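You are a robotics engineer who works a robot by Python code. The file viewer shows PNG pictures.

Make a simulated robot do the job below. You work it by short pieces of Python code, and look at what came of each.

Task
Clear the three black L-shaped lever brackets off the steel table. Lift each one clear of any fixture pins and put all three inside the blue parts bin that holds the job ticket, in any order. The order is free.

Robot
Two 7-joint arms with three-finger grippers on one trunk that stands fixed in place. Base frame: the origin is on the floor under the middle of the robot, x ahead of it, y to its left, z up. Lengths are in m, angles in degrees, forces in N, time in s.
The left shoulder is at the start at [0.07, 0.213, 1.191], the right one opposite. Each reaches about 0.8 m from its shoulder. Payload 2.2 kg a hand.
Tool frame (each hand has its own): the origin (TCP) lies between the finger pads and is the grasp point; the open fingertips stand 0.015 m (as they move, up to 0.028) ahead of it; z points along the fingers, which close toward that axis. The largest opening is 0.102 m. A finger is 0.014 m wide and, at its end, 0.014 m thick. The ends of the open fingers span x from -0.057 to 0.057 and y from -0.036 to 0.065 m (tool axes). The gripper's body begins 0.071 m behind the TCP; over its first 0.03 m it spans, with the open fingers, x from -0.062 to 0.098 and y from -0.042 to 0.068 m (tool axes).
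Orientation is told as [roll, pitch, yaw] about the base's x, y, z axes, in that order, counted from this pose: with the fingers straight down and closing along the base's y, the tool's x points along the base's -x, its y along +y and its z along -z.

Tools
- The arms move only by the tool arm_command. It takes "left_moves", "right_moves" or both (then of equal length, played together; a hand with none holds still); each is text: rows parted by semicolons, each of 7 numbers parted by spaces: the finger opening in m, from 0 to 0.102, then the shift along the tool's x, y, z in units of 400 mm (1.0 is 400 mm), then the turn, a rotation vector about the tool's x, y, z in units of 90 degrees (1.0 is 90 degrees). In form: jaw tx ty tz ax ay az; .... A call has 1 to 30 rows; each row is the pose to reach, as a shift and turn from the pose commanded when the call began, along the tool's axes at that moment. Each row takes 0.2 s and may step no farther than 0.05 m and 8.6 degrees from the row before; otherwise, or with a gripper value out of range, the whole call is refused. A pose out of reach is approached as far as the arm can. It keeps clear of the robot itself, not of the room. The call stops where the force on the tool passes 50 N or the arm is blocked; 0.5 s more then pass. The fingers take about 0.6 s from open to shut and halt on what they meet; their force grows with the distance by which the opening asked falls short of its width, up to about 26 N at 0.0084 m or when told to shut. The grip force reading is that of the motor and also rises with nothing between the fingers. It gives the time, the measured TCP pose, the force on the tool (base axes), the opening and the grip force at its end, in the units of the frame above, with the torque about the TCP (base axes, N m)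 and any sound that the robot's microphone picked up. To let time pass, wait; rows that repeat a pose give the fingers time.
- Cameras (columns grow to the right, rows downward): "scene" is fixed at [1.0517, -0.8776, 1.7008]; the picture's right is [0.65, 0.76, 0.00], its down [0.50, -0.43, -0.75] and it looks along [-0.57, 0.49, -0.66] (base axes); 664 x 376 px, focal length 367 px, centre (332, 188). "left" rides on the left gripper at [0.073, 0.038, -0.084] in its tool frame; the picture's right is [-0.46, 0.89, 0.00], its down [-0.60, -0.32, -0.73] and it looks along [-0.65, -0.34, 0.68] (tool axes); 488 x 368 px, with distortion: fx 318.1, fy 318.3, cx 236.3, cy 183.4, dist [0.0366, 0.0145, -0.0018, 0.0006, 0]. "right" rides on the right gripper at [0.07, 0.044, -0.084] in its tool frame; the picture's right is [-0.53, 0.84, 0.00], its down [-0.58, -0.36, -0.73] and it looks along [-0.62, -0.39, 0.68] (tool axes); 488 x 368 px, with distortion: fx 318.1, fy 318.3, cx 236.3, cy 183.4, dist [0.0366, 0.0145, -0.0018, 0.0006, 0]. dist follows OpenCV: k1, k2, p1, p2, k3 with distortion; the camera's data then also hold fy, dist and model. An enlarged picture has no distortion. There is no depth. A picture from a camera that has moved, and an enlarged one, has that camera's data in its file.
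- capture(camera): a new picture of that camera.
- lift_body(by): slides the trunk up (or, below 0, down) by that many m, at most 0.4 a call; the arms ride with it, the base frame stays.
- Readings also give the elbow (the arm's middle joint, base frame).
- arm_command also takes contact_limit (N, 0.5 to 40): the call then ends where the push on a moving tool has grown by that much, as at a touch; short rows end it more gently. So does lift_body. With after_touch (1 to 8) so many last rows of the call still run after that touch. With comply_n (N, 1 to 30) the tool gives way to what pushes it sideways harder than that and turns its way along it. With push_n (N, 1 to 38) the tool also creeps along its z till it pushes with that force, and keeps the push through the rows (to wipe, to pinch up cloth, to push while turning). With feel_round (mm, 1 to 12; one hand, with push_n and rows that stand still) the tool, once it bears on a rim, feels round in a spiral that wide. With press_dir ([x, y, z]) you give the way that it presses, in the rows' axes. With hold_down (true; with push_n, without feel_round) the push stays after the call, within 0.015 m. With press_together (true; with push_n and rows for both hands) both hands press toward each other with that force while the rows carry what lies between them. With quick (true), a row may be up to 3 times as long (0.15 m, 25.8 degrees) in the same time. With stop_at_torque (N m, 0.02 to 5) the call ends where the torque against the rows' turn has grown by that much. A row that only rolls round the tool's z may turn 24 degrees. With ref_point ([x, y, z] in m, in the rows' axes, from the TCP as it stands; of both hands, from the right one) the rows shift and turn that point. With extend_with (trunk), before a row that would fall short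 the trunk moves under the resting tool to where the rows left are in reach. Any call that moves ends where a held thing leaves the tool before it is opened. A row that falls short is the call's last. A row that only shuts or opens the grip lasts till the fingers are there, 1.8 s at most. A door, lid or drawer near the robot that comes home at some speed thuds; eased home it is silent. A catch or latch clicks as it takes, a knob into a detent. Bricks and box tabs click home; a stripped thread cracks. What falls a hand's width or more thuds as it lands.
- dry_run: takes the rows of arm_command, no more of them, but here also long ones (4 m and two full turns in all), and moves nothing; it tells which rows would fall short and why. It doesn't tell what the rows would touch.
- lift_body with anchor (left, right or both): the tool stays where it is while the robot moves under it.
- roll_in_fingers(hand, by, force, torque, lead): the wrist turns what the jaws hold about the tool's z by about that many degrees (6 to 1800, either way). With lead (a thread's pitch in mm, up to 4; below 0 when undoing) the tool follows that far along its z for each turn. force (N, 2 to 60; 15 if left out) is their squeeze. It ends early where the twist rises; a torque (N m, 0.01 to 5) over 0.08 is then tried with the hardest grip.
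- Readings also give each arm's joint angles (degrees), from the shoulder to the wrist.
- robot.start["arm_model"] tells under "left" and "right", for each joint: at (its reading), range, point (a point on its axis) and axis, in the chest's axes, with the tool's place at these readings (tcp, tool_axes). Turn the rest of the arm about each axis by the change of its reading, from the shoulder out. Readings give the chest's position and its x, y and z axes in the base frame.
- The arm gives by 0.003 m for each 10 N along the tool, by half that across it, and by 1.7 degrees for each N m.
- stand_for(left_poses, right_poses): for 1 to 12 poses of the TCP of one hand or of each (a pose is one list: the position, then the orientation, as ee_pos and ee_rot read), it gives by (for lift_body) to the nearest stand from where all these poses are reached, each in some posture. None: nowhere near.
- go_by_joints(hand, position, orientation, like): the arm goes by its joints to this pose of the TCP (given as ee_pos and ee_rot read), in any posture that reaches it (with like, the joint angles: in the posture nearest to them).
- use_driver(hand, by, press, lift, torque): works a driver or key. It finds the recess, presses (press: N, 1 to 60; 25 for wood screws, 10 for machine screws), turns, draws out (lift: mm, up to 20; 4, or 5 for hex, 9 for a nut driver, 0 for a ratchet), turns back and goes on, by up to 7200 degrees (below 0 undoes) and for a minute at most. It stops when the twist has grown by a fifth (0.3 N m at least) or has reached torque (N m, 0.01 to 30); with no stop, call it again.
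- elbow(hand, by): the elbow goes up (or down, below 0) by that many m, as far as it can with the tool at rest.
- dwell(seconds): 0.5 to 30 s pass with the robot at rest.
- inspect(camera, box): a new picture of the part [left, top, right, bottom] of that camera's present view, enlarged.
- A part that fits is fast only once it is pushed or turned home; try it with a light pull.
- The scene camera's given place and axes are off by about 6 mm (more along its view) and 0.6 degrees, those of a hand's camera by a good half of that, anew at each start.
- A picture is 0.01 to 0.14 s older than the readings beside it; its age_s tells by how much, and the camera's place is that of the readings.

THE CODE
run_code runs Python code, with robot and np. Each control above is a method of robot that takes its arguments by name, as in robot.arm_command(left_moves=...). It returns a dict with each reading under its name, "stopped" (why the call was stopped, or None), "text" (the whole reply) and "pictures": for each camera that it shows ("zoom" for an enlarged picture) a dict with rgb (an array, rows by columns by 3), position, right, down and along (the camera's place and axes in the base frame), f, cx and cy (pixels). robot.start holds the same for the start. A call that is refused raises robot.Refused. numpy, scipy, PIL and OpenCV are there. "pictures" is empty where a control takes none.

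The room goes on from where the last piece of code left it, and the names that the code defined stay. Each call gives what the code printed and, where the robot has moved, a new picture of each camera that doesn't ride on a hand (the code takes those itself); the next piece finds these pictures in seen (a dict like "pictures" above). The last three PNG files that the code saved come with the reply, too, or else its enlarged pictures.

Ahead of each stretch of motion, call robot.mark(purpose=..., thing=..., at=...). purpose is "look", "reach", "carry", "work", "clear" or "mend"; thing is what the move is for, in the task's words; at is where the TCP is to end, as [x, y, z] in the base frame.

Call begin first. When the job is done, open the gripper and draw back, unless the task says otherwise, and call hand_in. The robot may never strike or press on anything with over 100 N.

Request:
begin()

```text
The code runs in /workdir/runs/start0.
clock: 0.0
left_ee_pos: [0.4763, 0.026, 1.3252]
left_ee_rot: [0.0, 0.0, 0.0]
left_contact_force: [0.9, 0.0, 0.2]
left_moment: [0.03, 0.02, -0.01]
left_grip_width: 0.0998
left_grasp_force: 0.1
left_joint angles: [136.1, -1.8, -106.8, 38.5, -46.7, 115.2, -136.8]
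left_elbow: [0.2843, 0.1786, 1.4025]
right_ee_pos: [0.2947, -0.2907, 1.3737]
right_ee_rot: [0.0, 0.1, 0.0]
right_contact_force: [0.3, 0.1, 1.0]
right_moment: [0.02, -0.03, 0.0]
right_grip_width: 0.0994
right_grasp_force: 0.2
right_joint angles: [5.8, 144.6, 30.1, 86.5, -29.7, 115.2, -155.6]
right_elbow: [0.0665, -0.3787, 1.4426]
trunk travel left (down, up): [-0.728, 0.212]
chest position: [-0.0009, 0.0006, 1.1907]
chest axes: [[1.0, -0.0002, 0.0], [0.0002, 1.0, 0.0], [0.0, 0.0, 1.0]]
at 0 s; pictures: scene
```

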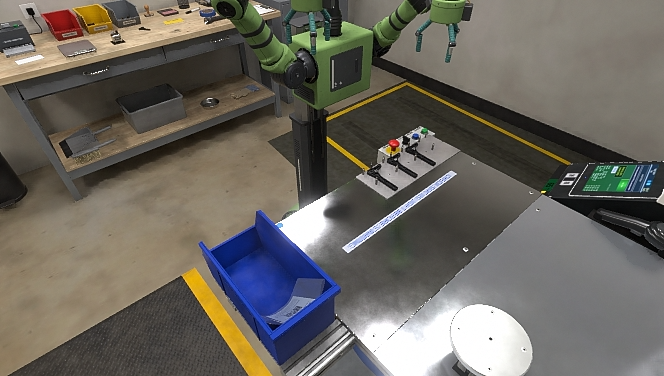

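```python
from PIL import Image
import cv2
print(robot.start.keys())
print(robot.start['arm_model'])
def save(p,name,scale=1):
    im=Image.fromarray(p['rgb'])
    if scale!=1: im=im.resize((int(im.width*scale),int(im.height*scale)),Image.LANCZOS)
    im.save(name)
def meta(p): return {k:v for k,v in p.items() if k!='rgb'}
z1=robot.inspect(camera='scene',box=[345,115,465,205])['pictures']['zoom']
print(meta(z1),z1['rgb'].shape)
save(z1,'z1.png')
l0=robot.capture(camera='left')['pictures']['left']; save(l0,'l0.png',2);print(meta(l0))
r0=robot.capture(camera='right')['pictures']['right']; save(r0,'r0.png',2);print(meta(r0))
```

```text
dict_keys(['stopped', 'text', 'clock', 'left_ee_pos', 'left_ee_rot', 'left_contact_force', 'left_moment', 'left_grip_width', 'left_grasp_force', 'left_joint angles', 'left_elbow', 'right_ee_pos', 'right_ee_rot', 'right_contact_force', 'right_moment', 'right_grip_width', 'right_grasp_force', 'right_joint angles', 'right_elbow', 'trunk travel left (down, up)', 'chest position', 'chest axes', 'pictures', 'arm_model'])
{'left': {'at': [136.07, -1.76, -106.76, 38.48, -46.65, 115.16, -136.77], 'range': [[-66.0, 170.0], [-23.0, 147.0], [-147.0, 147.0], [2.0, 144.0], [-164.0, 164.0], [-115.0, 115.0], [-172.0, 172.0]], 'point': [[0.07, 0.1462, 0.0], [0.07, 0.2133, 0.0], [0.1327, 0.2105, 0.0651], [0.2845, 0.1765, 0.2108], [0.3514, 0.1423, 0.2666], [0.4763, 0.025, 0.3472], [0.4763, 0.025, 0.2922]], 'axis': [[0.0, -1.0, 0.0], [-0.7202, 0.0, 0.6937], [-0.6934, 0.0307, -0.7199], [0.6958, 0.2882, -0.6579], [-0.6594, 0.6195, -0.4259], [0.6847, 0.7288, 0.0], [-0.0006, 0.0006, 1.0]], 'slides': [False, False, False, False, False, False, False], 'tcp': [0.4764, 0.0249, 0.1337], 'tool_axes': [[-1.0, -0.0002, -0.0006], [-0.0002, 1.0, -0.0006], [0.0006, -0.0006,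 -1.0]]}, 'right': {'at': [5.82, 144.56, 30.12, 86.54, -29.68, 115.16, -155.64], 'range': [[-66.0, 170.0], [-23.0, 147.0], [-147.0, 147.0], [2.0, 144.0], [-164.0, 164.0], [-115.0, 115.0], [-172.0, 172.0]], 'point': [[0.07, -0.1462, 0.0], [0.07, -0.2133, 0.0], [0.0625, -0.2658, 0.0733], [0.069, -0.3764, 0.2553], [0.1386, -0.3605, 0.3158], [0.2947, -0.2899, 0.3963], [0.2947, -0.2899, 0.3413]], 'axis': [[0.0, -1.0, 0.0], [-0.9948, 0.0, -0.1014], [-0.0826, -0.5799, 0.8105], [-0.5501, 0.7047, 0.4481], [0.8245, 0.3731, 0.4255], [-0.4123, 0.9111, 0.0001], [0.0002, 0.0002, -1.0]], 'slides': [False, False, False, False, False, False, False], 'tcp': [0.2947, -0.2899, 0.1828], 'tool_axes': [[-1.0, 0.0003, -0.0002], [0.0003, 1.0, 0.0002], [0.0002, 0.0002, -1.0]]}}
{'position': array([ 1.0517, -0.8776,  1.7008]), 'right': array([0.6538, 0.7567, 0.    ]), 'down': array([ 0.4995, -0.4315, -0.7512]), 'along': array([-0.5684,  0.4911, -0.6601]), 'f': 1531.4, 'cx': 27.0, 'cy': 305.0, 'age_s': 0.122} (376, 664, 3)
{'position': array([0.404 , 0.0627, 1.409 ]), 'right': array([ 0.4648,  0.8854, -0.0009]), 'down': array([ 0.6034, -0.316 ,  0.7321]), 'along': array([ 0.648 , -0.3408, -0.6812]), 'f': 318.1, 'cx': 236.3, 'cy': 183.4, 'fy': 318.3, 'dist': array([ 0.0366,  0.0145, -0.0018,  0.0006,  0.    ]), 'model': 'radial', 'age_s': 0.036}
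{'position': array([ 0.2239, -0.2456,  1.459 ]), 'right': array([ 5.352e-01,  8.447e-01, -3.000e-04]), 'down': array([ 0.5765, -0.3651,  0.7309]), 'along': array([ 0.6173, -0.3914, -0.6824]), 'f': 318.1, 'cx': 236.3, 'cy': 183.4, 'fy': 318.3, 'dist': array([ 0.0366,  0.0145, -0.0018,  0.0006,  0.    ]), 'model': 'radial', 'age_s': 0.055}
at 0 s; pictures: z1.png, l0.png, r0.png
```

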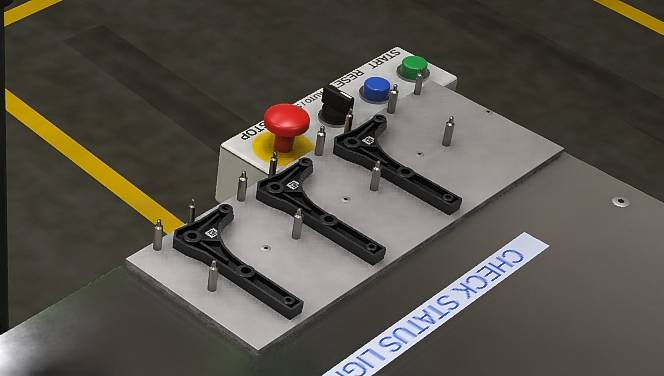

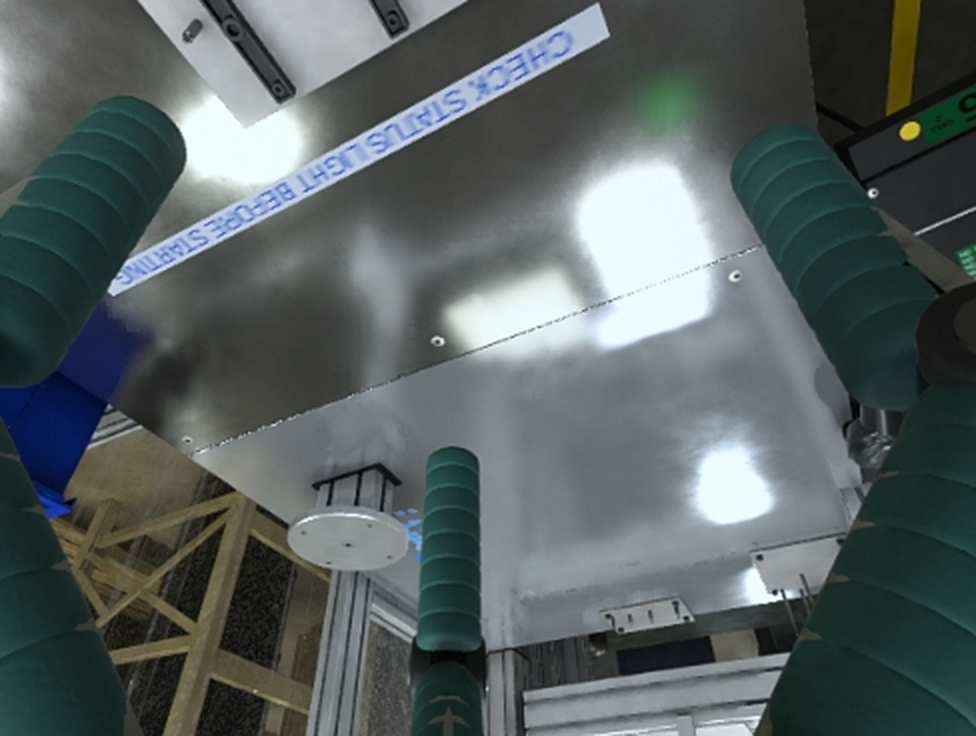

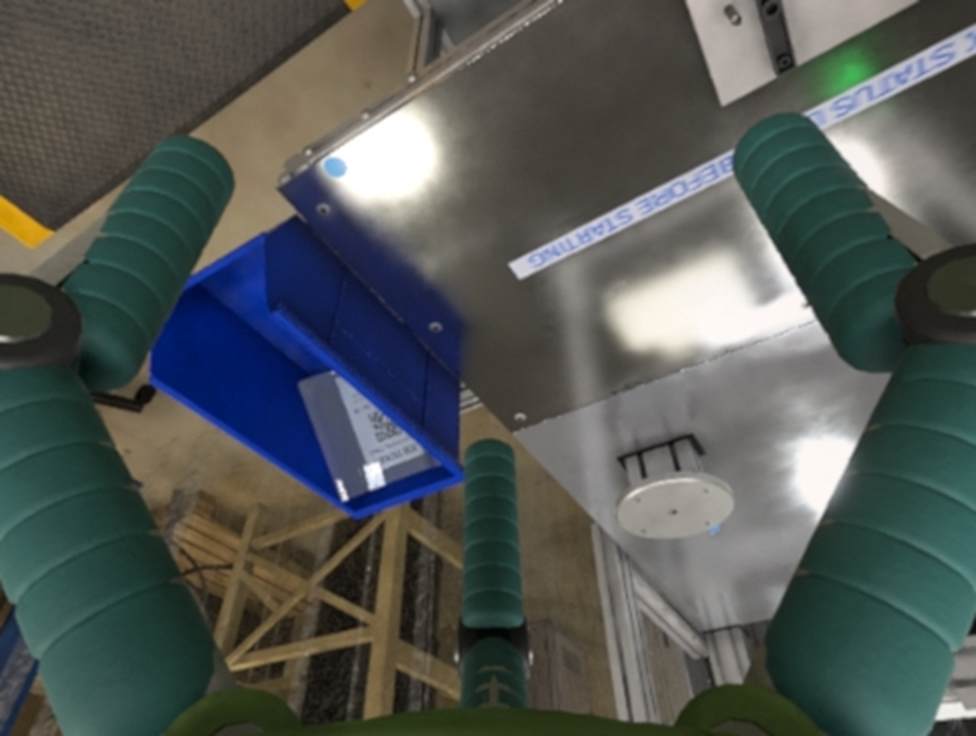

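```python
z2=robot.inspect(camera='scene',box=[180,195,370,376])['pictures']['zoom']; save(z2,'z2.png',2); print(meta(z2))
z3=robot.inspect(camera='scene',box=[345,145,435,205])['pictures']['zoom']; save(z3,'z3.png',2); print(meta(z3))
z4=robot.inspect(camera='scene',box=[375,120,465,180])['pictures']['zoom']; save(z4,'z4.png',2); print(meta(z4))
```

```text
{'position': array([ 1.0517, -0.8776,  1.7008]), 'right': array([0.6538, 0.7567, 0.    ]), 'down': array([ 0.4995, -0.4315, -0.7512]), 'along': array([-0.5684,  0.4911, -0.6601]), 'f': 761.5, 'cx': 450.4, 'cy': -14.5, 'age_s': 0.122}
{'position': array([ 1.0517, -0.8776,  1.7008]), 'right': array([0.6538, 0.7567, 0.    ]), 'down': array([ 0.4995, -0.4315, -0.7512]), 'along': array([-0.5684,  0.4911, -0.6601]), 'f': 2297.1, 'cx': -31.5, 'cy': 269.5, 'age_s': 0.122}
{'position': array([ 1.0517, -0.8776,  1.7008]), 'right': array([0.6538, 0.7567, 0.    ]), 'down': array([ 0.4995, -0.4315, -0.7512]), 'along': array([-0.5684,  0.4911, -0.6601]), 'f': 2297.1, 'cx': -219.5, 'cy': 426.1, 'age_s': 0.122}
at 0 s; pictures: z2.png, z3.png, z4.png
```

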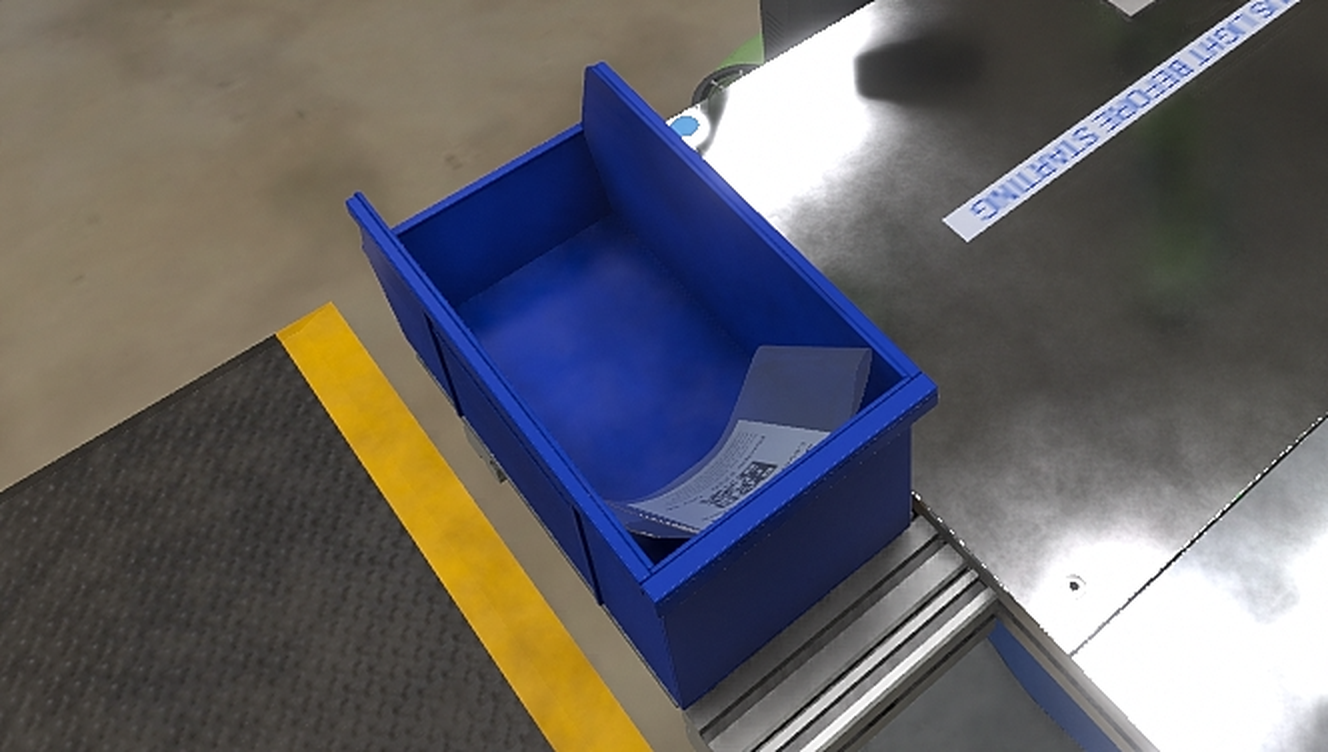

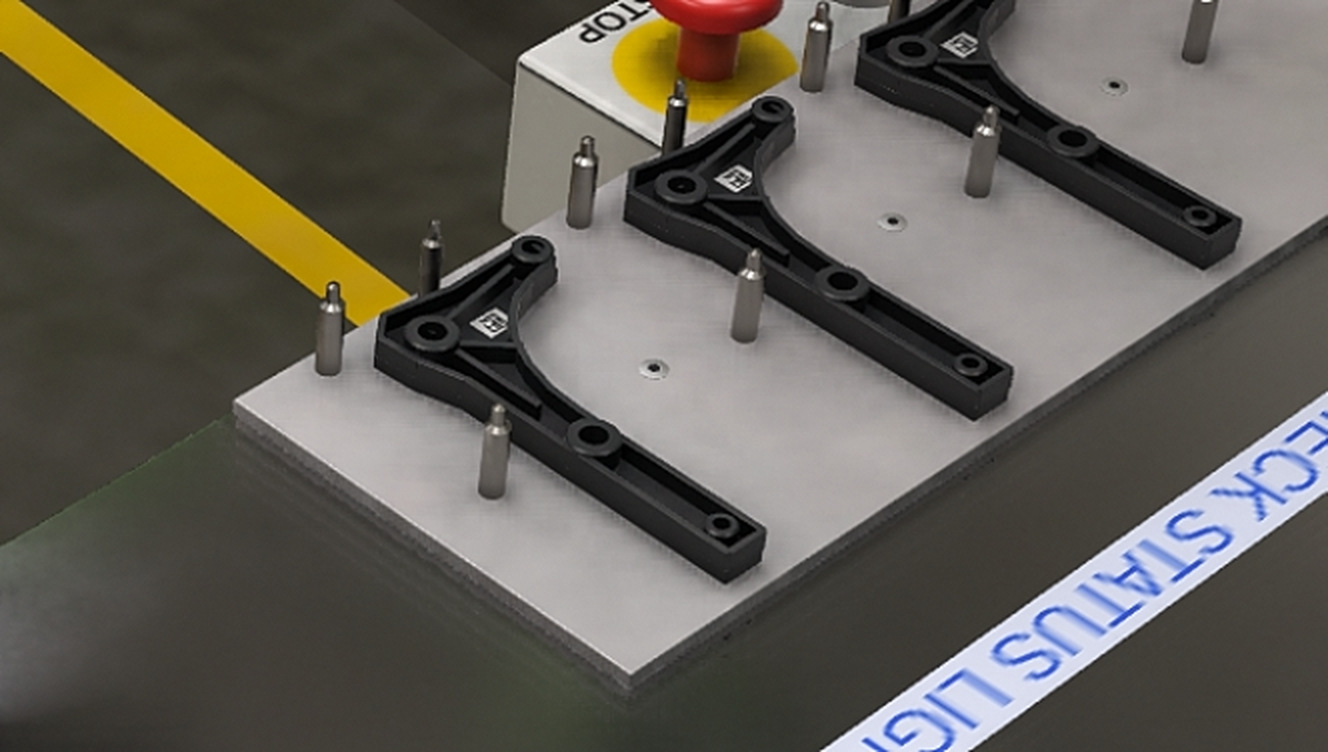

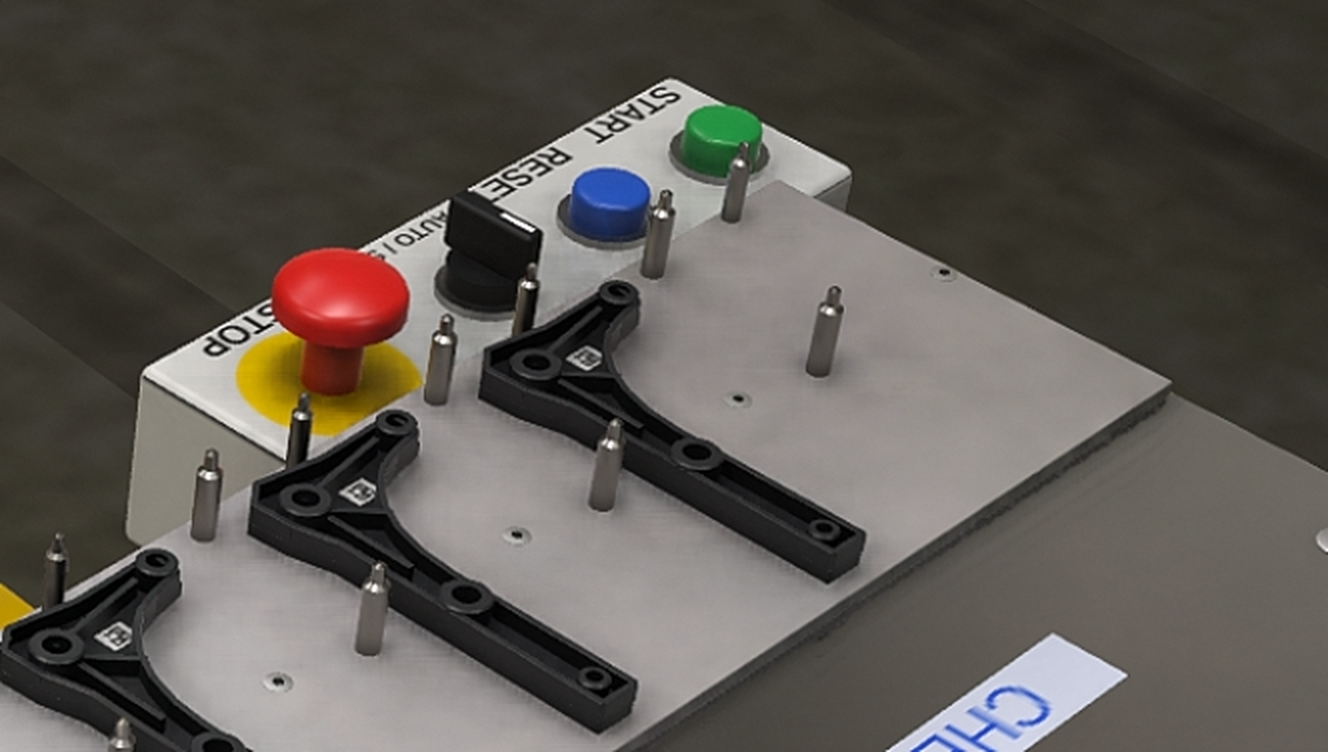

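```python
zl=robot.inspect(camera='left',box=[60,0,240,90])['pictures']['zoom']; save(zl,'zl.png',2.5); print(meta(zl),zl['rgb'].shape)
zr=robot.inspect(camera='right',box=[330,0,430,70])['pictures']['zoom']; save(zr,'zr.png',2.5); print(meta(zr),zr['rgb'].shape)
zr2=robot.inspect(camera='right',box=[60,70,290,270])['pictures']['zoom']; save(zr2,'zr2.png',2.5); print(meta(zr2),zr2['rgb'].shape)
```

```text
{'position': array([0.404 , 0.0627, 1.409 ]), 'right': array([ 0.4648,  0.8854, -0.0009]), 'down': array([ 0.6034, -0.316 ,  0.7321]), 'along': array([ 0.648 , -0.3408, -0.6812]), 'f': 876.3, 'cx': 477.9, 'cy': 518.8, 'age_s': 0.036} (372, 488, 3)
{'position': array([ 0.2239, -0.2456,  1.459 ]), 'right': array([ 5.352e-01,  8.447e-01, -3.000e-04]), 'down': array([ 0.5765, -0.3651,  0.7309]), 'along': array([ 0.6173, -0.3914, -0.6824]), 'f': 1592.2, 'cx': -459.7, 'cy': 912.3, 'age_s': 0.055} (372, 488, 3)
{'position': array([ 0.2239, -0.2456,  1.459 ]), 'right': array([ 5.352e-01,  8.447e-01, -3.000e-04]), 'down': array([ 0.5765, -0.3651,  0.7309]), 'along': array([ 0.6173, -0.3914, -0.6824]), 'f': 595.9, 'cx': 357.0, 'cy': 210.5, 'age_s': 0.055} (372, 488, 3)
at 0 s; pictures: zl.png, zr.png, zr2.png
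```

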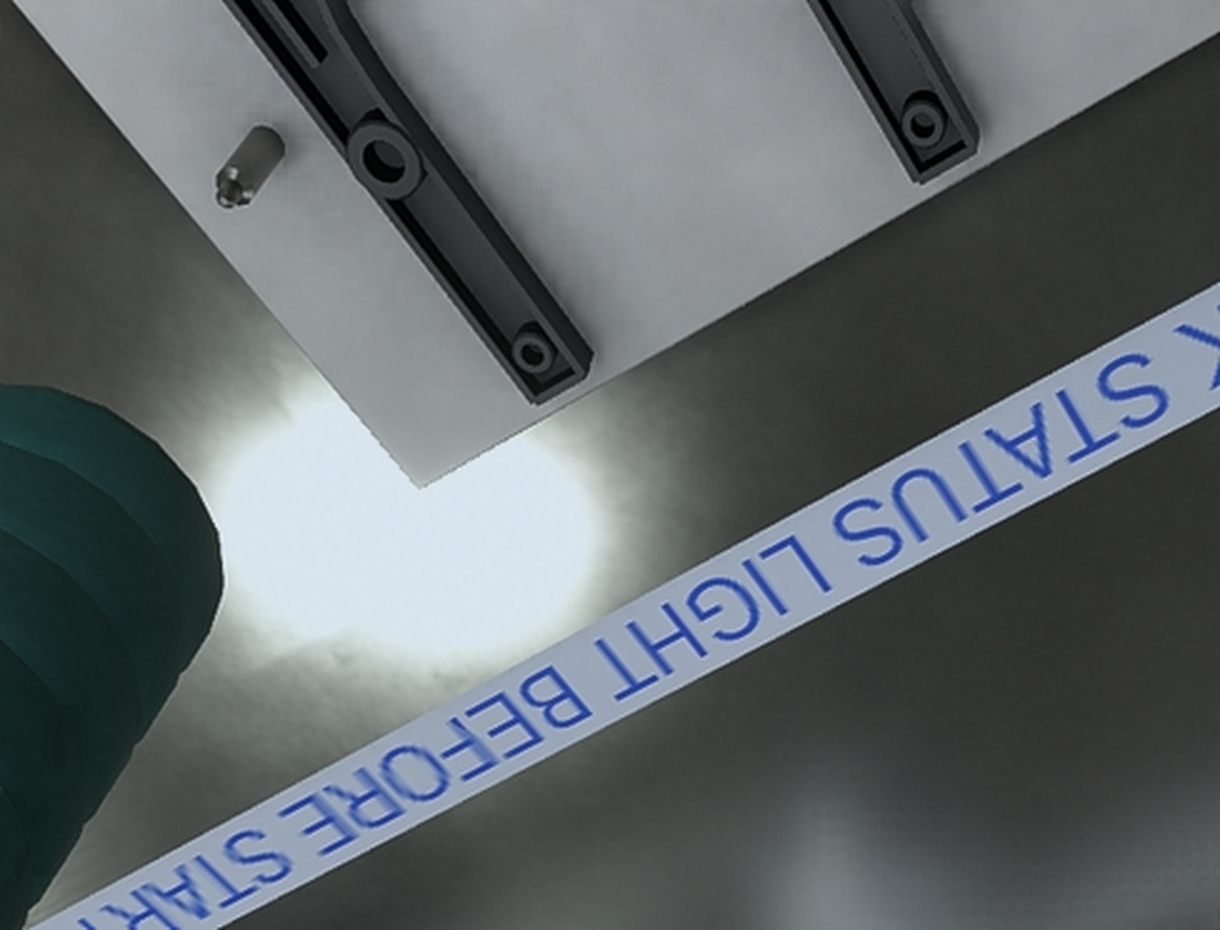

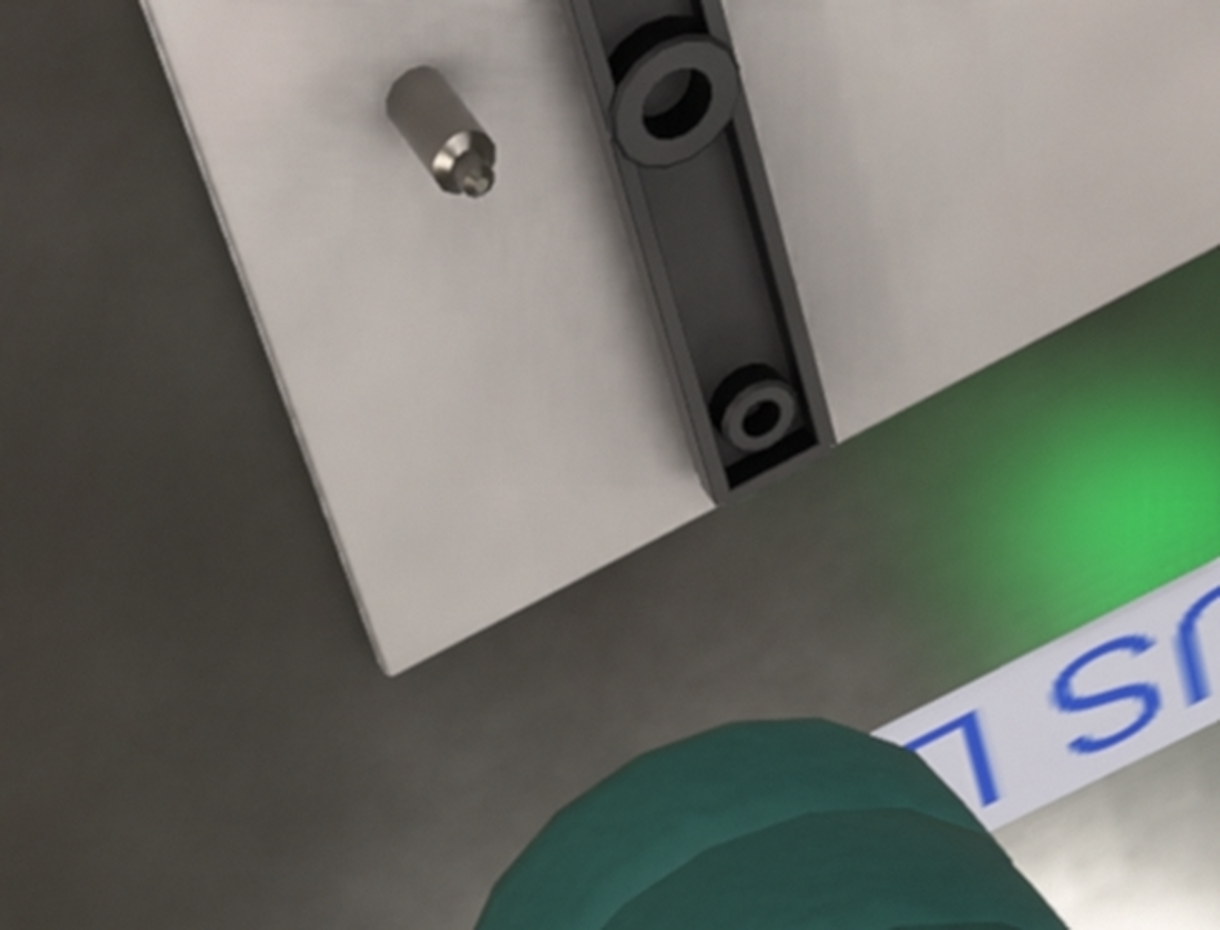

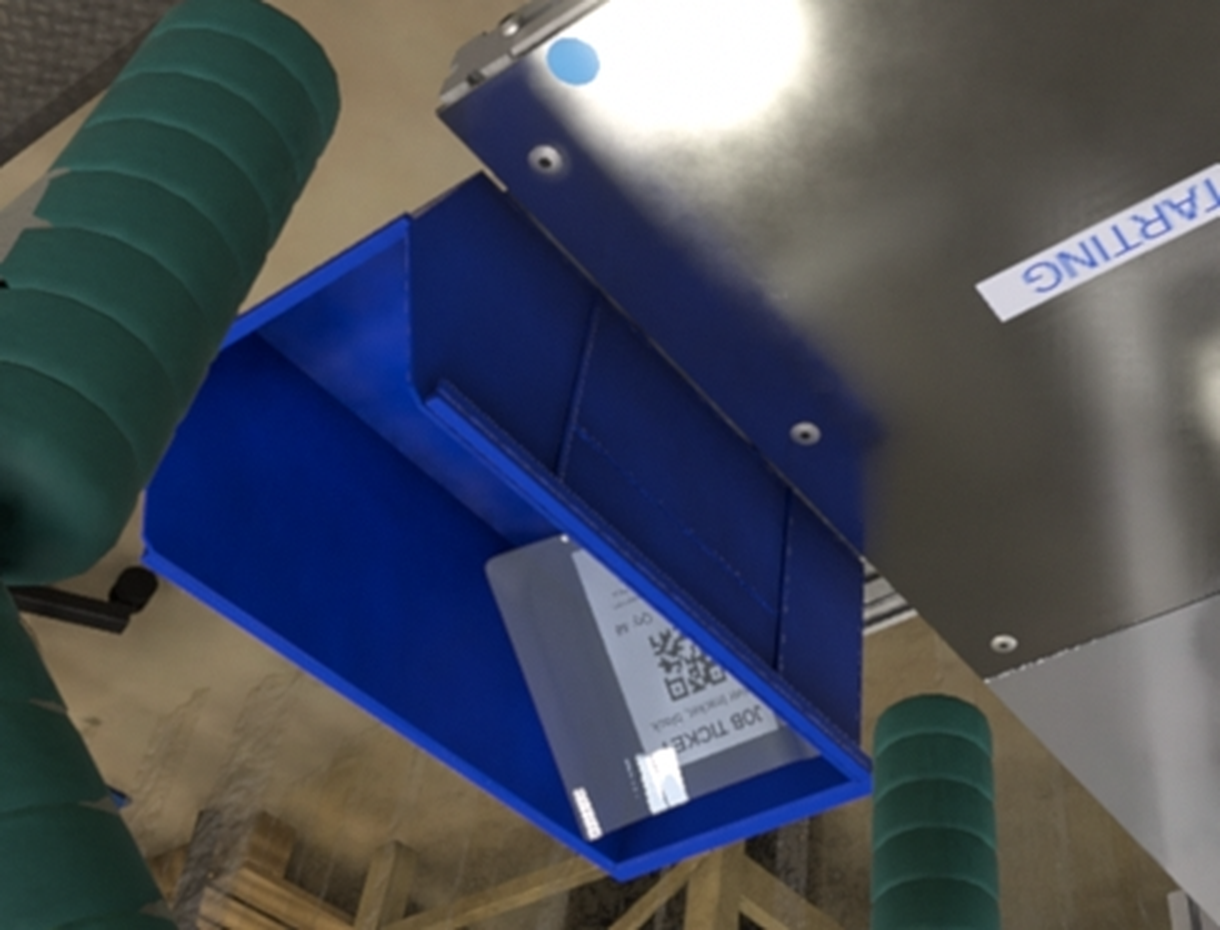

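```python
def ray(p,u,v,s=1):
    u=(u+0.5)/s-0.5; v=(v+0.5)/s-0.5
    if 'dist' in p:
        K=np.array([[p['f'],0,p['cx']],[0,p['fy'],p['cy']],[0,0,1]])
        x,y=cv2.undistortPoints(np.array([[[u,v]]],float),K,np.array(p['dist']))[0,0]
    else:
        x=(u-p['cx'])/p['f']; y=(v-p['cy'])/p['f']
    d=np.array(p['along'])+x*np.array(p['right'])+y*np.array(p['down'])
    return np.array(p['position'],float),d/np.linalg.norm(d)
def tri(*rs):
    A=np.zeros((3,3));b=np.zeros(3)
    for o,d in rs:
        M=np.eye(3)-np.outer(d,d);A+=M;b+=M@o
    X=np.linalg.solve(A,b)
    return X,[round(float(np.linalg.norm((np.eye(3)-np.outer(d,d))@(X-o)))*1000,1) for o,d in rs]
def onz(r,z):
    o,d=r; return o+d*(z-o[2])/d[2]
np.set_printoptions(precision=4,suppress=True)
pts={
'plate corner':[ray(z3,631,674,2),ray(zl,423,488,2.5),ray(zr,391,677,2.5)],
'A mid boss':[ray(z3,593,435,2),ray(zl,383,160,2.5),ray(zr,675,101,2.5)],
'A end boss':[ray(z3,721,523,2),ray(zl,532,352,2.5),ray(zr,759,416,2.5)],
'pin top':[ray(z3,499,406,2),ray(zl,226,198,2.5),ray(zr,477,184,2.5)],
'B end boss':[ray(z3,969,362,2),ray(zl,922,122,2.5)],
'tape c1':[ray(z2,942,221,2),ray(zr2,976,287,2.5)],
'tape c2':[ray(z2,966,242,2),ray(zr2,1003,321,2.5)],
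'blue dot':[ray(z2,684,126,2),ray(zr2,573,61,2.5)],
'rivet':[ray(z2,1074,585,2),ray(zr2,1003,644,2.5),ray(l0,187,440,2)],
'bin top far +y':[ray(z2,938,388,2),ray(zr2,872,785,2.5)],
'bin top far -y':[ray(z2,657,603,2),ray(zr2,621,880,2.5)],
'bin top near +y':[ray(z2,603,63,2),ray(zr2,441,385,2.5)],
'bin top near -y':[ray(z2,348,202,2),ray(zr2,143,560,2.5)],
'ticket c1':[ray(z2,870,349,2),ray(zr2,820,757,2.5)],
}
for k,v in pts.items():
    print(k,*tri(*v))
    if len(v)==3: print('     hands only',*tri(*v[1:]))
```

```text
plate corner [ 0.538  -0.2051  0.9323] [3.6, 3.2, 5.7]
     hands only [ 0.5339 -0.2012  0.9433] [2.3, 2.3]
A mid boss [ 0.4784 -0.157   0.9452] [3.7, 3.6, 5.8]
     hands only [ 0.4752 -0.154   0.9567] [2.3, 2.3]
A end boss [ 0.5223 -0.157   0.9439] [3.5, 3.2, 5.6]
     hands only [ 0.5185 -0.154   0.9547] [2.3, 2.3]
pin top [ 0.4671 -0.1816  0.9611] [3.7, 3.6, 5.8]
     hands only [ 0.4642 -0.1781  0.972 ] [2.4, 2.4]
B end boss [ 0.5202 -0.0604  0.9399] [0.1, 0.1]
tape c1 [ 0.59   -0.4386  0.9267] [3.9, 3.9]
tape c2 [ 0.613  -0.4382  0.9268] [4.3, 4.3]
blue dot [ 0.4106 -0.5176  0.925 ] [3.6, 3.6]
rivet [ 0.8155 -0.5529  0.9297] [2.1, 5.1, 4.8]
     hands only [ 0.8021 -0.5404  0.9431] [0.9, 0.9]
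bin top far +y [ 0.7408 -0.5854  1.0542] [0.2, 0.2]
bin top far -y [ 0.7434 -0.7492  1.0551] [2.2, 2.2]
bin top near +y [ 0.4397 -0.5827  1.0498] [3.7, 3.7]
bin top near -y [ 0.4427 -0.7503  1.0534] [2.0, 2.0]
ticket c1 [ 0.704  -0.5944  1.0555] [2.7, 2.7]
at 0 s; pictures: none, as the robot has not moved
```

```python
g1=robot.inspect(camera='scene',box=[400,0,490,70])['pictures']['zoom']; save(g1,'g1.png',2); print(meta(g1))
g2=robot.inspect(camera='scene',box=[265,0,355,65])['pictures']['zoom']; save(g2,'g2.png',2); print(meta(g2))
s0=robot.capture(camera='scene')['pictures']['scene']; save(s0,'s0.png',2); print(meta(s0))
```

```text
{'position': array([ 1.0517, -0.8776,  1.7008]), 'right': array([0.6538, 0.7567, 0.    ]), 'down': array([ 0.4995, -0.4315, -0.7512]), 'along': array([-0.5684,  0.4911, -0.6601]), 'f': 1968.9, 'cx': -275.0, 'cy': 1009.8, 'age_s': 0.122}
{'position': array([ 1.0517, -0.8776,  1.7008]), 'right': array([0.6538, 0.7567, 0.    ]), 'down': array([ 0.4995, -0.4315, -0.7512]), 'along': array([-0.5684,  0.4911, -0.6601]), 'f': 2120.4, 'cx': 459.3, 'cy': 1087.5, 'age_s': 0.122}
{'position': array([ 1.0517, -0.8776,  1.7008]), 'right': array([0.6538, 0.7567, 0.    ]), 'down': array([ 0.4995, -0.4315, -0.7512]), 'along': array([-0.5684,  0.4911, -0.6601]), 'f': 366.6, 'cx': 332.0, 'cy': 188.0, 'age_s': 0.122}
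at 0 s; pictures: g1.png, g2.png, s0.png
```

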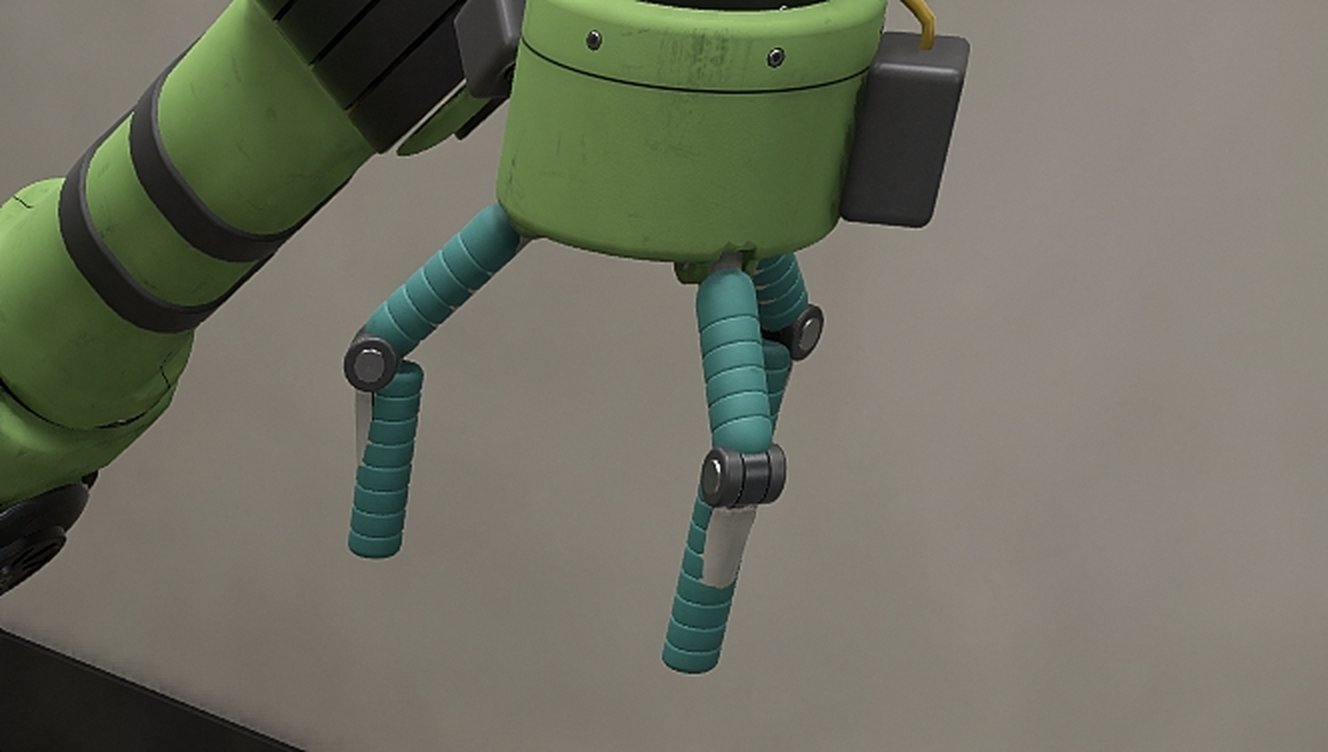

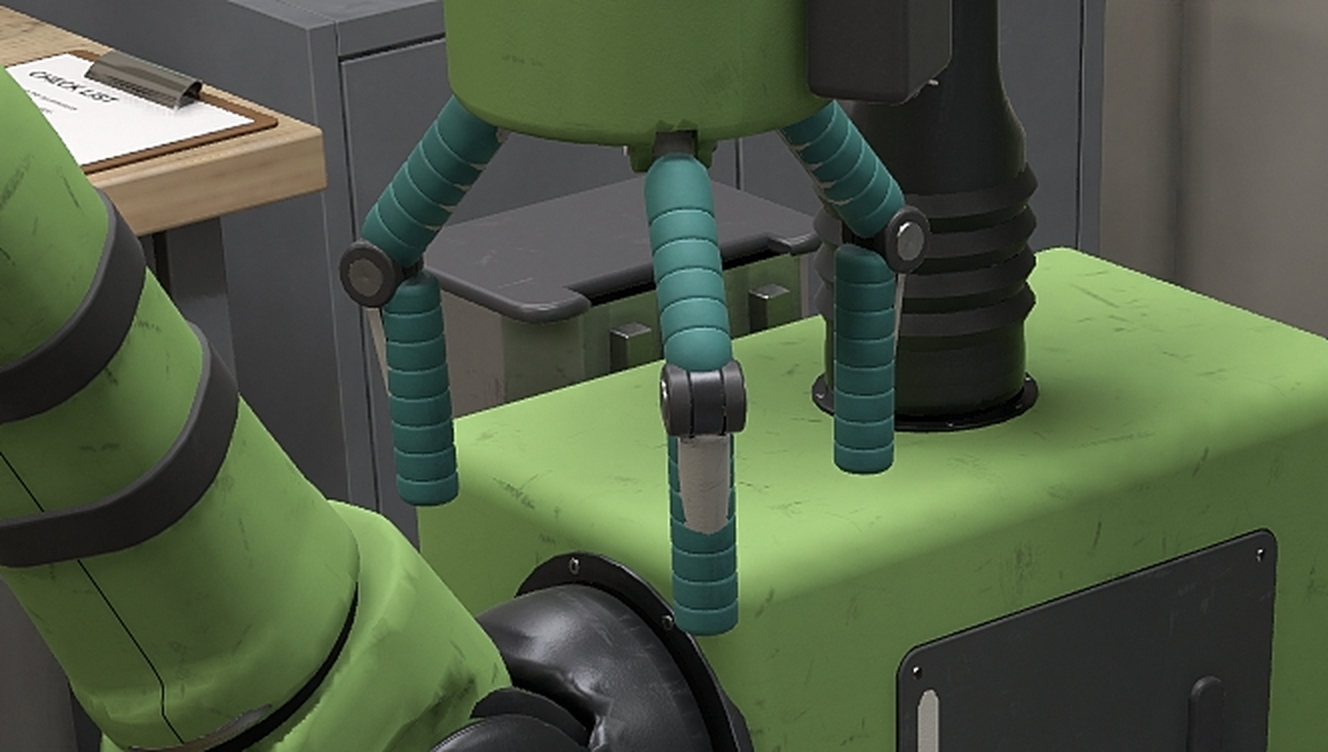

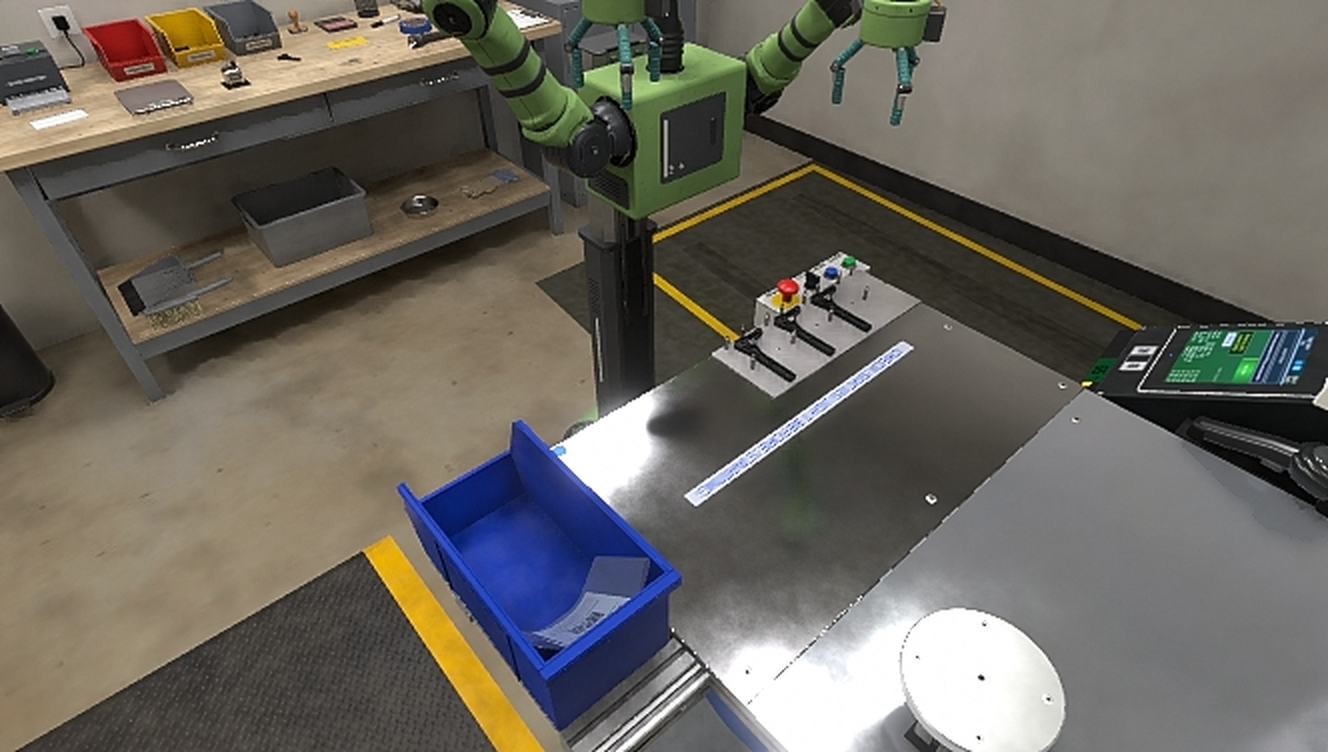

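```python
from scipy.optimize import least_squares
from scipy.spatial.transform import Rotation as Rot
R0=np.diag([-1.,1,-1])
def toolR(rpy): return Rot.from_euler('xyz',rpy,degrees=True).as_matrix()@R0
def camR(p):
    M=np.array([p['right'],p['down'],p['along']],float).T
    U,_,Vt=np.linalg.svd(M); return U@Vt
def nrm(p,u,v,s):
    o,d=ray(p,u,v,s); c=camR(p).T@d; return c/np.linalg.norm(c)
obs=[]  # name, cam, pic, unit dir in cam, sigma(rad)
def ob(name,cam,p,u,v,s,sig=None):
    obs.append((name,cam,meta(p),nrm(p,u,v,s),sig or max(1.0/p['f'],0.0006)))
for n,l in {
'plate corner':[('scene',z3,631,674,2),('left',zl,423,488,2.5),('right',zr,391,677,2.5)],
'A mid':[('scene',z3,593,435,2),('left',zl,383,160,2.5),('right',zr,675,101,2.5)],
'A end':[('scene',z3,721,523,2),('left',zl,532,352,2.5),('right',zr,759,416,2.5)],
'A pin':[('scene',z3,499,406,2),('left',zl,226,198,2.5),('right',zr,477,184,2.5)],
'B end':[('scene',z3,969,362,2),('left',zl,922,122,2.5)],
'T tape c1':[('scene',z2,942,221,2),('right',zr2,976,287,2.5)],
'T tape c2':[('scene',z2,966,242,2),('right',zr2,1003,321,2.5),('left',l0,112,296,2)],
'T tape c3':[('scene',z1,524,232,1),('left',l0,599,2,2)],
'T tape c4':[('scene',z1,550,246,1),('left',l0,610,37,2)],
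'T blue dot':[('scene',z2,684,126,2),('right',zr2,573,61,2.5)],
'rivet':[('scene',z2,1074,585,2),('right',zr2,1003,644,2.5),('left',l0,187,440,2)],
'rivet2':[('scene',s0,931,498,2),('left',l0,437,341,2)],
'rivet3':[('scene',s0,1063,385,2),('left',l0,736,276,2)],
'disc':[('scene',s0,981,677,2),('left',l0,347,545,2),('right',r0,673,512,2)],
'Lf1':[('scene',g1,374,549,2)],'Lf2':[('scene',g1,690,663,2)],
'Rf1':[('scene',g2,428,495,2)],'Rf2':[('scene',g2,706,625,2)],'Rf3':[('scene',g2,863,464,2)],
}.items():
    for a in l: ob(n,*a)
S=robot.start
def ftip(h,ang):
    r=S[h+'_grip_width']/2+0.007
    return np.array(S[h+'_ee_pos'])+np.array([r*np.cos(np.radians(ang)),r*np.sin(np.radians(ang)),-0.016])
known={'Lf1':ftip('left',210),'Lf2':ftip('left',330),'Rf1':ftip('right',210),'Rf2':ftip('right',330),'Rf3':ftip('right',90)}
cams=['scene','left','right']
CAL={c:np.zeros(6) for c in cams}
def campose(p,cal):
    R=camR(p); return np.array(p['position'])+R@cal[:3], R@Rot.from_rotvec(cal[3:]).as_matrix()
def cray(cam,p,u,v,s=1):
    o,R=campose(p,CAL[cam]); return o,R@nrm(p,u,v,s)
def BA(extra=None,verbose=True):
    names=sorted({o[0] for o in obs})
    X0=[]
    for n in names:
        if n in known: X0.append(known[n])
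        else: X0.append(tri(*[(np.array(o[2]['position']),camR(o[2])@o[3]) for o in obs if o[0]==n])[0])
    def res(x):
        cal={c:x[6*i:6*i+6] for i,c in enumerate(cams)}
        X=dict(zip(names,x[18:].reshape(-1,3)))
        r=[]
        for n,c,p,d,sg in obs:
            o,R=campose(p,cal[c]); e=R.T@(X[n]-o); e/=np.linalg.norm(e)
            r+=list((e-d)/sg)
        for c in cams:
            k=1 if c=='scene' else 0.6
            r+=list(cal[c][:3]/(k*np.array([.004,.004,.007])))+list(cal[c][3:]/(k*np.radians(0.4)))
        for n in known: r+=list((X[n]-known[n])/0.001)
        T=[X[n][2] for n in names if n.startswith('T ')]
        r+=list((np.array(T)-np.mean(T))/0.0005)
        if extra: r+=list(extra(cal,X))
        return np.array(r)
    sol=least_squares(res,np.r_[np.zeros(18),np.ravel(X0)],x_scale=0.001)
    cov=np.linalg.inv(sol.jac.T@sol.jac); sd=np.sqrt(np.diag(cov))
    for i,c in enumerate(cams):
        CAL[c]=sol.x[6*i:6*i+6]
        if verbose: print(c,CAL[c][:3]*1000,np.degrees(CAL[c][3:]))
    X=dict(zip(names,sol.x[18:].reshape(-1,3)))
    if verbose:
        for i,n in enumerate(names): print(n,X[n],(sd[18+3*i:21+3*i]*1000).round(1),[round(float(np.linalg.norm(sol.fun[3*j:3*j+3])),1) for j,o in enumerate(obs) if o[0]==n])
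        print('cost',sol.cost)
    return X
X=BA()
```

```text
scene [ 0.9286 -1.5238 -1.7503] [0.2026 0.2281 0.2186]
left [2.1701 1.1325 2.819 ] [-0.1189  0.241   0.0967]
right [-1.1572  0.1096 -2.8806] [-0.0036 -0.1098 -0.0699]
A end [ 0.524  -0.154   0.9461] [1.6 1.8 2.2] [0.3, 0.1, 0.1]
A mid [ 0.4801 -0.154   0.9476] [1.6 1.8 2.1] [0.5, 0.4, 0.2]
A pin [ 0.4688 -0.1786  0.9634] [1.6 1.7 2.1] [0.1, 0.2, 0.1]
B end [ 0.5239 -0.0564  0.9463] [1.6 2.  2.2] [0.0, 0.0]
Lf1 [ 0.4262 -0.0031  1.3092] [0.8 0.9 0.8] [0.7]
Lf2 [ 0.5258 -0.0025  1.3087] [0.9 0.9 0.8] [0.3]
Rf1 [ 0.2452 -0.3194  1.358 ] [0.9 0.8 0.8] [0.4]
Rf2 [ 0.3441 -0.3189  1.3572] [0.9 0.8 0.7] [0.4]
Rf3 [ 0.2952 -0.2332  1.3582] [0.9 0.8 0.7] [0.7]
T blue dot [ 0.4086 -0.5142  0.9302] [2.2 1.8 2.3] [0.2, 0.1]
T tape c1 [ 0.5885 -0.4364  0.9302] [2.1 1.8 2.3] [0.2, 0.2]
T tape c2 [ 0.6115 -0.4362  0.9302] [2.  1.8 2.3] [0.5, 0.6, 0.5]
T tape c3 [0.5831 0.0688 0.9302] [1.8 2.7 2.3] [0.1, 0.3]
T tape c4 [0.6077 0.0689 0.9303] [1.8 2.7 2.3] [0.2, 0.2]
disc [ 0.9959 -0.424   1.0225] [2.9 2.7 3.3] [0.1, 0.3, 0.2]
plate corner [ 0.5396 -0.2022  0.9345] [1.6 1.7 2.2] [0.4, 0.5, 0.2]
rivet [ 0.8165 -0.5503  0.9308] [2.3 2.1 3. ] [0.1, 0.2, 0.1]
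rivet2 [ 0.8099 -0.1884  0.9314] [2.8 2.9 3.5] [0.2, 0.1]
rivet3 [0.8278 0.103  0.974 ] [3.3 3.3 3.7] [1.0, 0.6]
cost 6.760482269163249
at 0 s; pictures: none, as the robot has not moved
```

```python
def P(p,u,v,z,s=2,cam='scene'): return onz(cray(cam,p,u,v,s),z)
zt=0.9462; zp=0.9345
for n,(p,u,v,z) in {
'A end':(z3,721,523,zt),'A mid':(z3,593,435,zt+.0014),'A corner':(z3,432,331,zt+.0014),'A short':(z3,531,248,zt+.001),
'A tip-':(z3,726,553,zt),'A tip+':(z3,768,527,zt),'A tip- bottom':(z3,725,584,zp),'A heel':(z3,378,316,zt),
'B end':(z3,969,362,zt),'B mid':(z3,842,281,zt+.0014),'B corner':(z3,681,184,zt+.0014),'B short':(z3,771,108,zt+.001),
'C end':(z4,823,528,zt),'C mid':(z4,694,452,zt+.0014),'C corner':(z4,536,362,zt+.0014),'C short':(z4,618,292,zt+.001),
'pinA':(z3,491,490,zp),'pinB':(z3,743,335,zp),'pinC':(z3,978,190,zp),'pinD':(z4,818,369,zp),
'pinA2':(z3,327,368,zp),'pinB2':(z3,579,221,zp),'pinC2':(z3,812,85,zp),
'plate c2':(z3,234,403,zp),'plate c3':(z4,1171,382,zp),'plate c4':(z4,778,180,zp),
'estop base':(z4,331,378,0.930),
}.items(): print(n,P(p,u,v,z))
print('bin')
for n,l in {
'top far +y':[('scene',z2,938,388,2),('right',zr2,872,785,2.5)],
'top far -y':[('scene',z2,657,603,2),('right',zr2,621,880,2.5)],
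'top near +y':[('scene',z2,603,63,2),('right',zr2,441,385,2.5)],
'top near -y':[('scene',z2,348,202,2),('right',zr2,143,560,2.5)],
'front lip +y':[('scene',z2,584,123,2),('right',zr2,408,214,2.5)],
'floor near -y':[('scene',z2,455,305,2),('right',zr2,255,330,2.5)],
'ticket a':[('scene',z2,870,349,2),('right',zr2,820,757,2.5)],
'ticket b':[('scene',z2,690,538,2),('right',zr2,590,842,2.5)],
}.items(): print(n,*tri(*[cray(*a) for a in l]))
for z in (0.91,0.92,0.93,0.94):
    print(z,'floor corner +y',P(z2,612,213,z),'floor edge',P(z2,455,305,z),'floor side',P(z2,750,352,z),'outer far +y',P(z2,911,525,z),'outer far -y',P(z2,682,708,z))
print('inner rim',P(z2,588,68,1.057),P(z2,907,376,1.057),P(z2,359,193,1.057),P(z2,653,565,1.057))
```

```text
A end [ 0.5241 -0.1539  0.9462]
A mid [ 0.4804 -0.1539  0.9476]
A corner [ 0.4232 -0.1543  0.9476]
A short [ 0.4153 -0.1079  0.9472]
A tip- [ 0.5326 -0.1616  0.9462]
A tip+ [ 0.5329 -0.1462  0.9462]
A tip- bottom [ 0.5323 -0.1597  0.9345]
A heel [ 0.4081 -0.1591  0.9462]
B end [ 0.5238 -0.0563  0.9462]
B mid [ 0.4803 -0.0563  0.9476]
B corner [ 0.4229 -0.0563  0.9476]
B short [ 0.4152 -0.0102  0.9472]
C end [0.5241 0.0411 0.9462]
C mid [0.4799 0.0408 0.9476]
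C corner [0.4229 0.0415 0.9476]
C short [0.4154 0.0874 0.9472]
pinA [ 0.4683 -0.1775  0.9345]
pinB [ 0.4684 -0.0802  0.9345]
pinC [0.4683 0.0182 0.9345]
pinD [0.468  0.1161 0.9345]
pinA2 [ 0.405  -0.1741  0.9345]
pinB2 [ 0.4049 -0.0761  0.9345]
pinC2 [0.4048 0.0218 0.9345]
plate c2 [ 0.3993 -0.2029  0.9345]
plate c3 [0.539  0.1875 0.9345]
plate c4 [0.3982 0.1882 0.9345]
estop base [0.3743 0.0118 0.93  ]
bin
top far +y [ 0.7392 -0.5837  1.0568] [3.1, 3.1]
top far -y [ 0.741  -0.7473  1.0578] [0.4, 0.4]
top near +y [ 0.4373 -0.5791  1.054 ] [0.6, 0.6]
top near -y [ 0.4398 -0.7463  1.0576] [0.5, 0.5]
front lip +y [ 0.406  -0.5856  0.9808] [0.2, 0.2]
floor near -y [ 0.4358 -0.7141  0.9354] [8.8, 8.8]
ticket a [ 0.7022 -0.5925  1.0582] [0.3, 0.3]
ticket b [ 0.7139 -0.7278  1.0541] [14.1, 14.1]
0.91 floor corner +y [ 0.4257 -0.5872  0.91  ] floor edge [ 0.4238 -0.7033  0.91  ] floor side [ 0.575  -0.5838  0.91  ] outer far +y [ 0.726  -0.5848  0.91  ] outer far -y [ 0.7243 -0.739   0.91  ]
0.92 floor corner +y [ 0.4336 -0.5908  0.92  ] floor edge [ 0.4317 -0.7055  0.92  ] floor side [ 0.581  -0.5875  0.92  ] outer far +y [ 0.7301 -0.5885  0.92  ] outer far -y [ 0.7284 -0.7407  0.92  ]
0.93 floor corner +y [ 0.4415 -0.5945  0.93  ] floor edge [ 0.4396 -0.7077  0.93  ] floor side [ 0.587  -0.5912  0.93  ] outer far +y [ 0.7342 -0.5922  0.93  ] outer far -y [ 0.7326 -0.7424  0.93  ]
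0.94 floor corner +y [ 0.4494 -0.5982  0.94  ] floor edge [ 0.4476 -0.7099  0.94  ] floor side [ 0.593  -0.5949  0.94  ] outer far +y [ 0.7383 -0.5959  0.94  ] outer far -y [ 0.7367 -0.7442  0.94  ]
inner rim [ 0.4372 -0.59    1.057 ] [ 0.7259 -0.5881  1.057 ] [ 0.4377 -0.7385  1.057 ] [ 0.7251 -0.7383  1.057 ]
at 0 s; pictures: none, as the robot has not moved
```

```python
t1=robot.inspect(camera='scene',box=[245,265,345,335])['pictures']['zoom']; save(t1,'t1.png',2)
t2=robot.inspect(camera='right',box=[135,170,245,265])['pictures']['zoom']; save(t2,'t2.png',2.5)
for z in (0.915,0.94,0.97,1.0):
    print(z,P(zr2,485,565,z,2.5,'right'),P(zr2,565,535,z,2.5,'right'),P(z2,757,347,z),P(z2,720,440,z),P(z2,640,502,z))
```

```text
0.915 [ 0.6204 -0.7674  0.915 ] [ 0.6254 -0.7135  0.915 ] [ 0.5779 -0.5802  0.915 ] [ 0.6151 -0.6352  0.915 ] [ 0.6173 -0.6923  0.915 ]
0.94 [ 0.6021 -0.7435  0.94  ] [ 0.6069 -0.6921  0.94  ] [ 0.5929 -0.5897  0.94  ] [ 0.6289 -0.6429  0.94  ] [ 0.6311 -0.6981  0.94  ]
0.97 [ 0.5802 -0.7148  0.97  ] [ 0.5848 -0.6664  0.97  ] [ 0.611 -0.601  0.97 ] [ 0.6456 -0.6521  0.97  ] [ 0.6477 -0.7052  0.97  ]
1.0 [ 0.5583 -0.6862  1.    ] [ 0.5626 -0.6407  1.    ] [ 0.6291 -0.6123  1.    ] [ 0.6622 -0.6613  1.    ] [ 0.6642 -0.7122  1.    ]
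at 0 s; pictures: t1.png, t2.png
```

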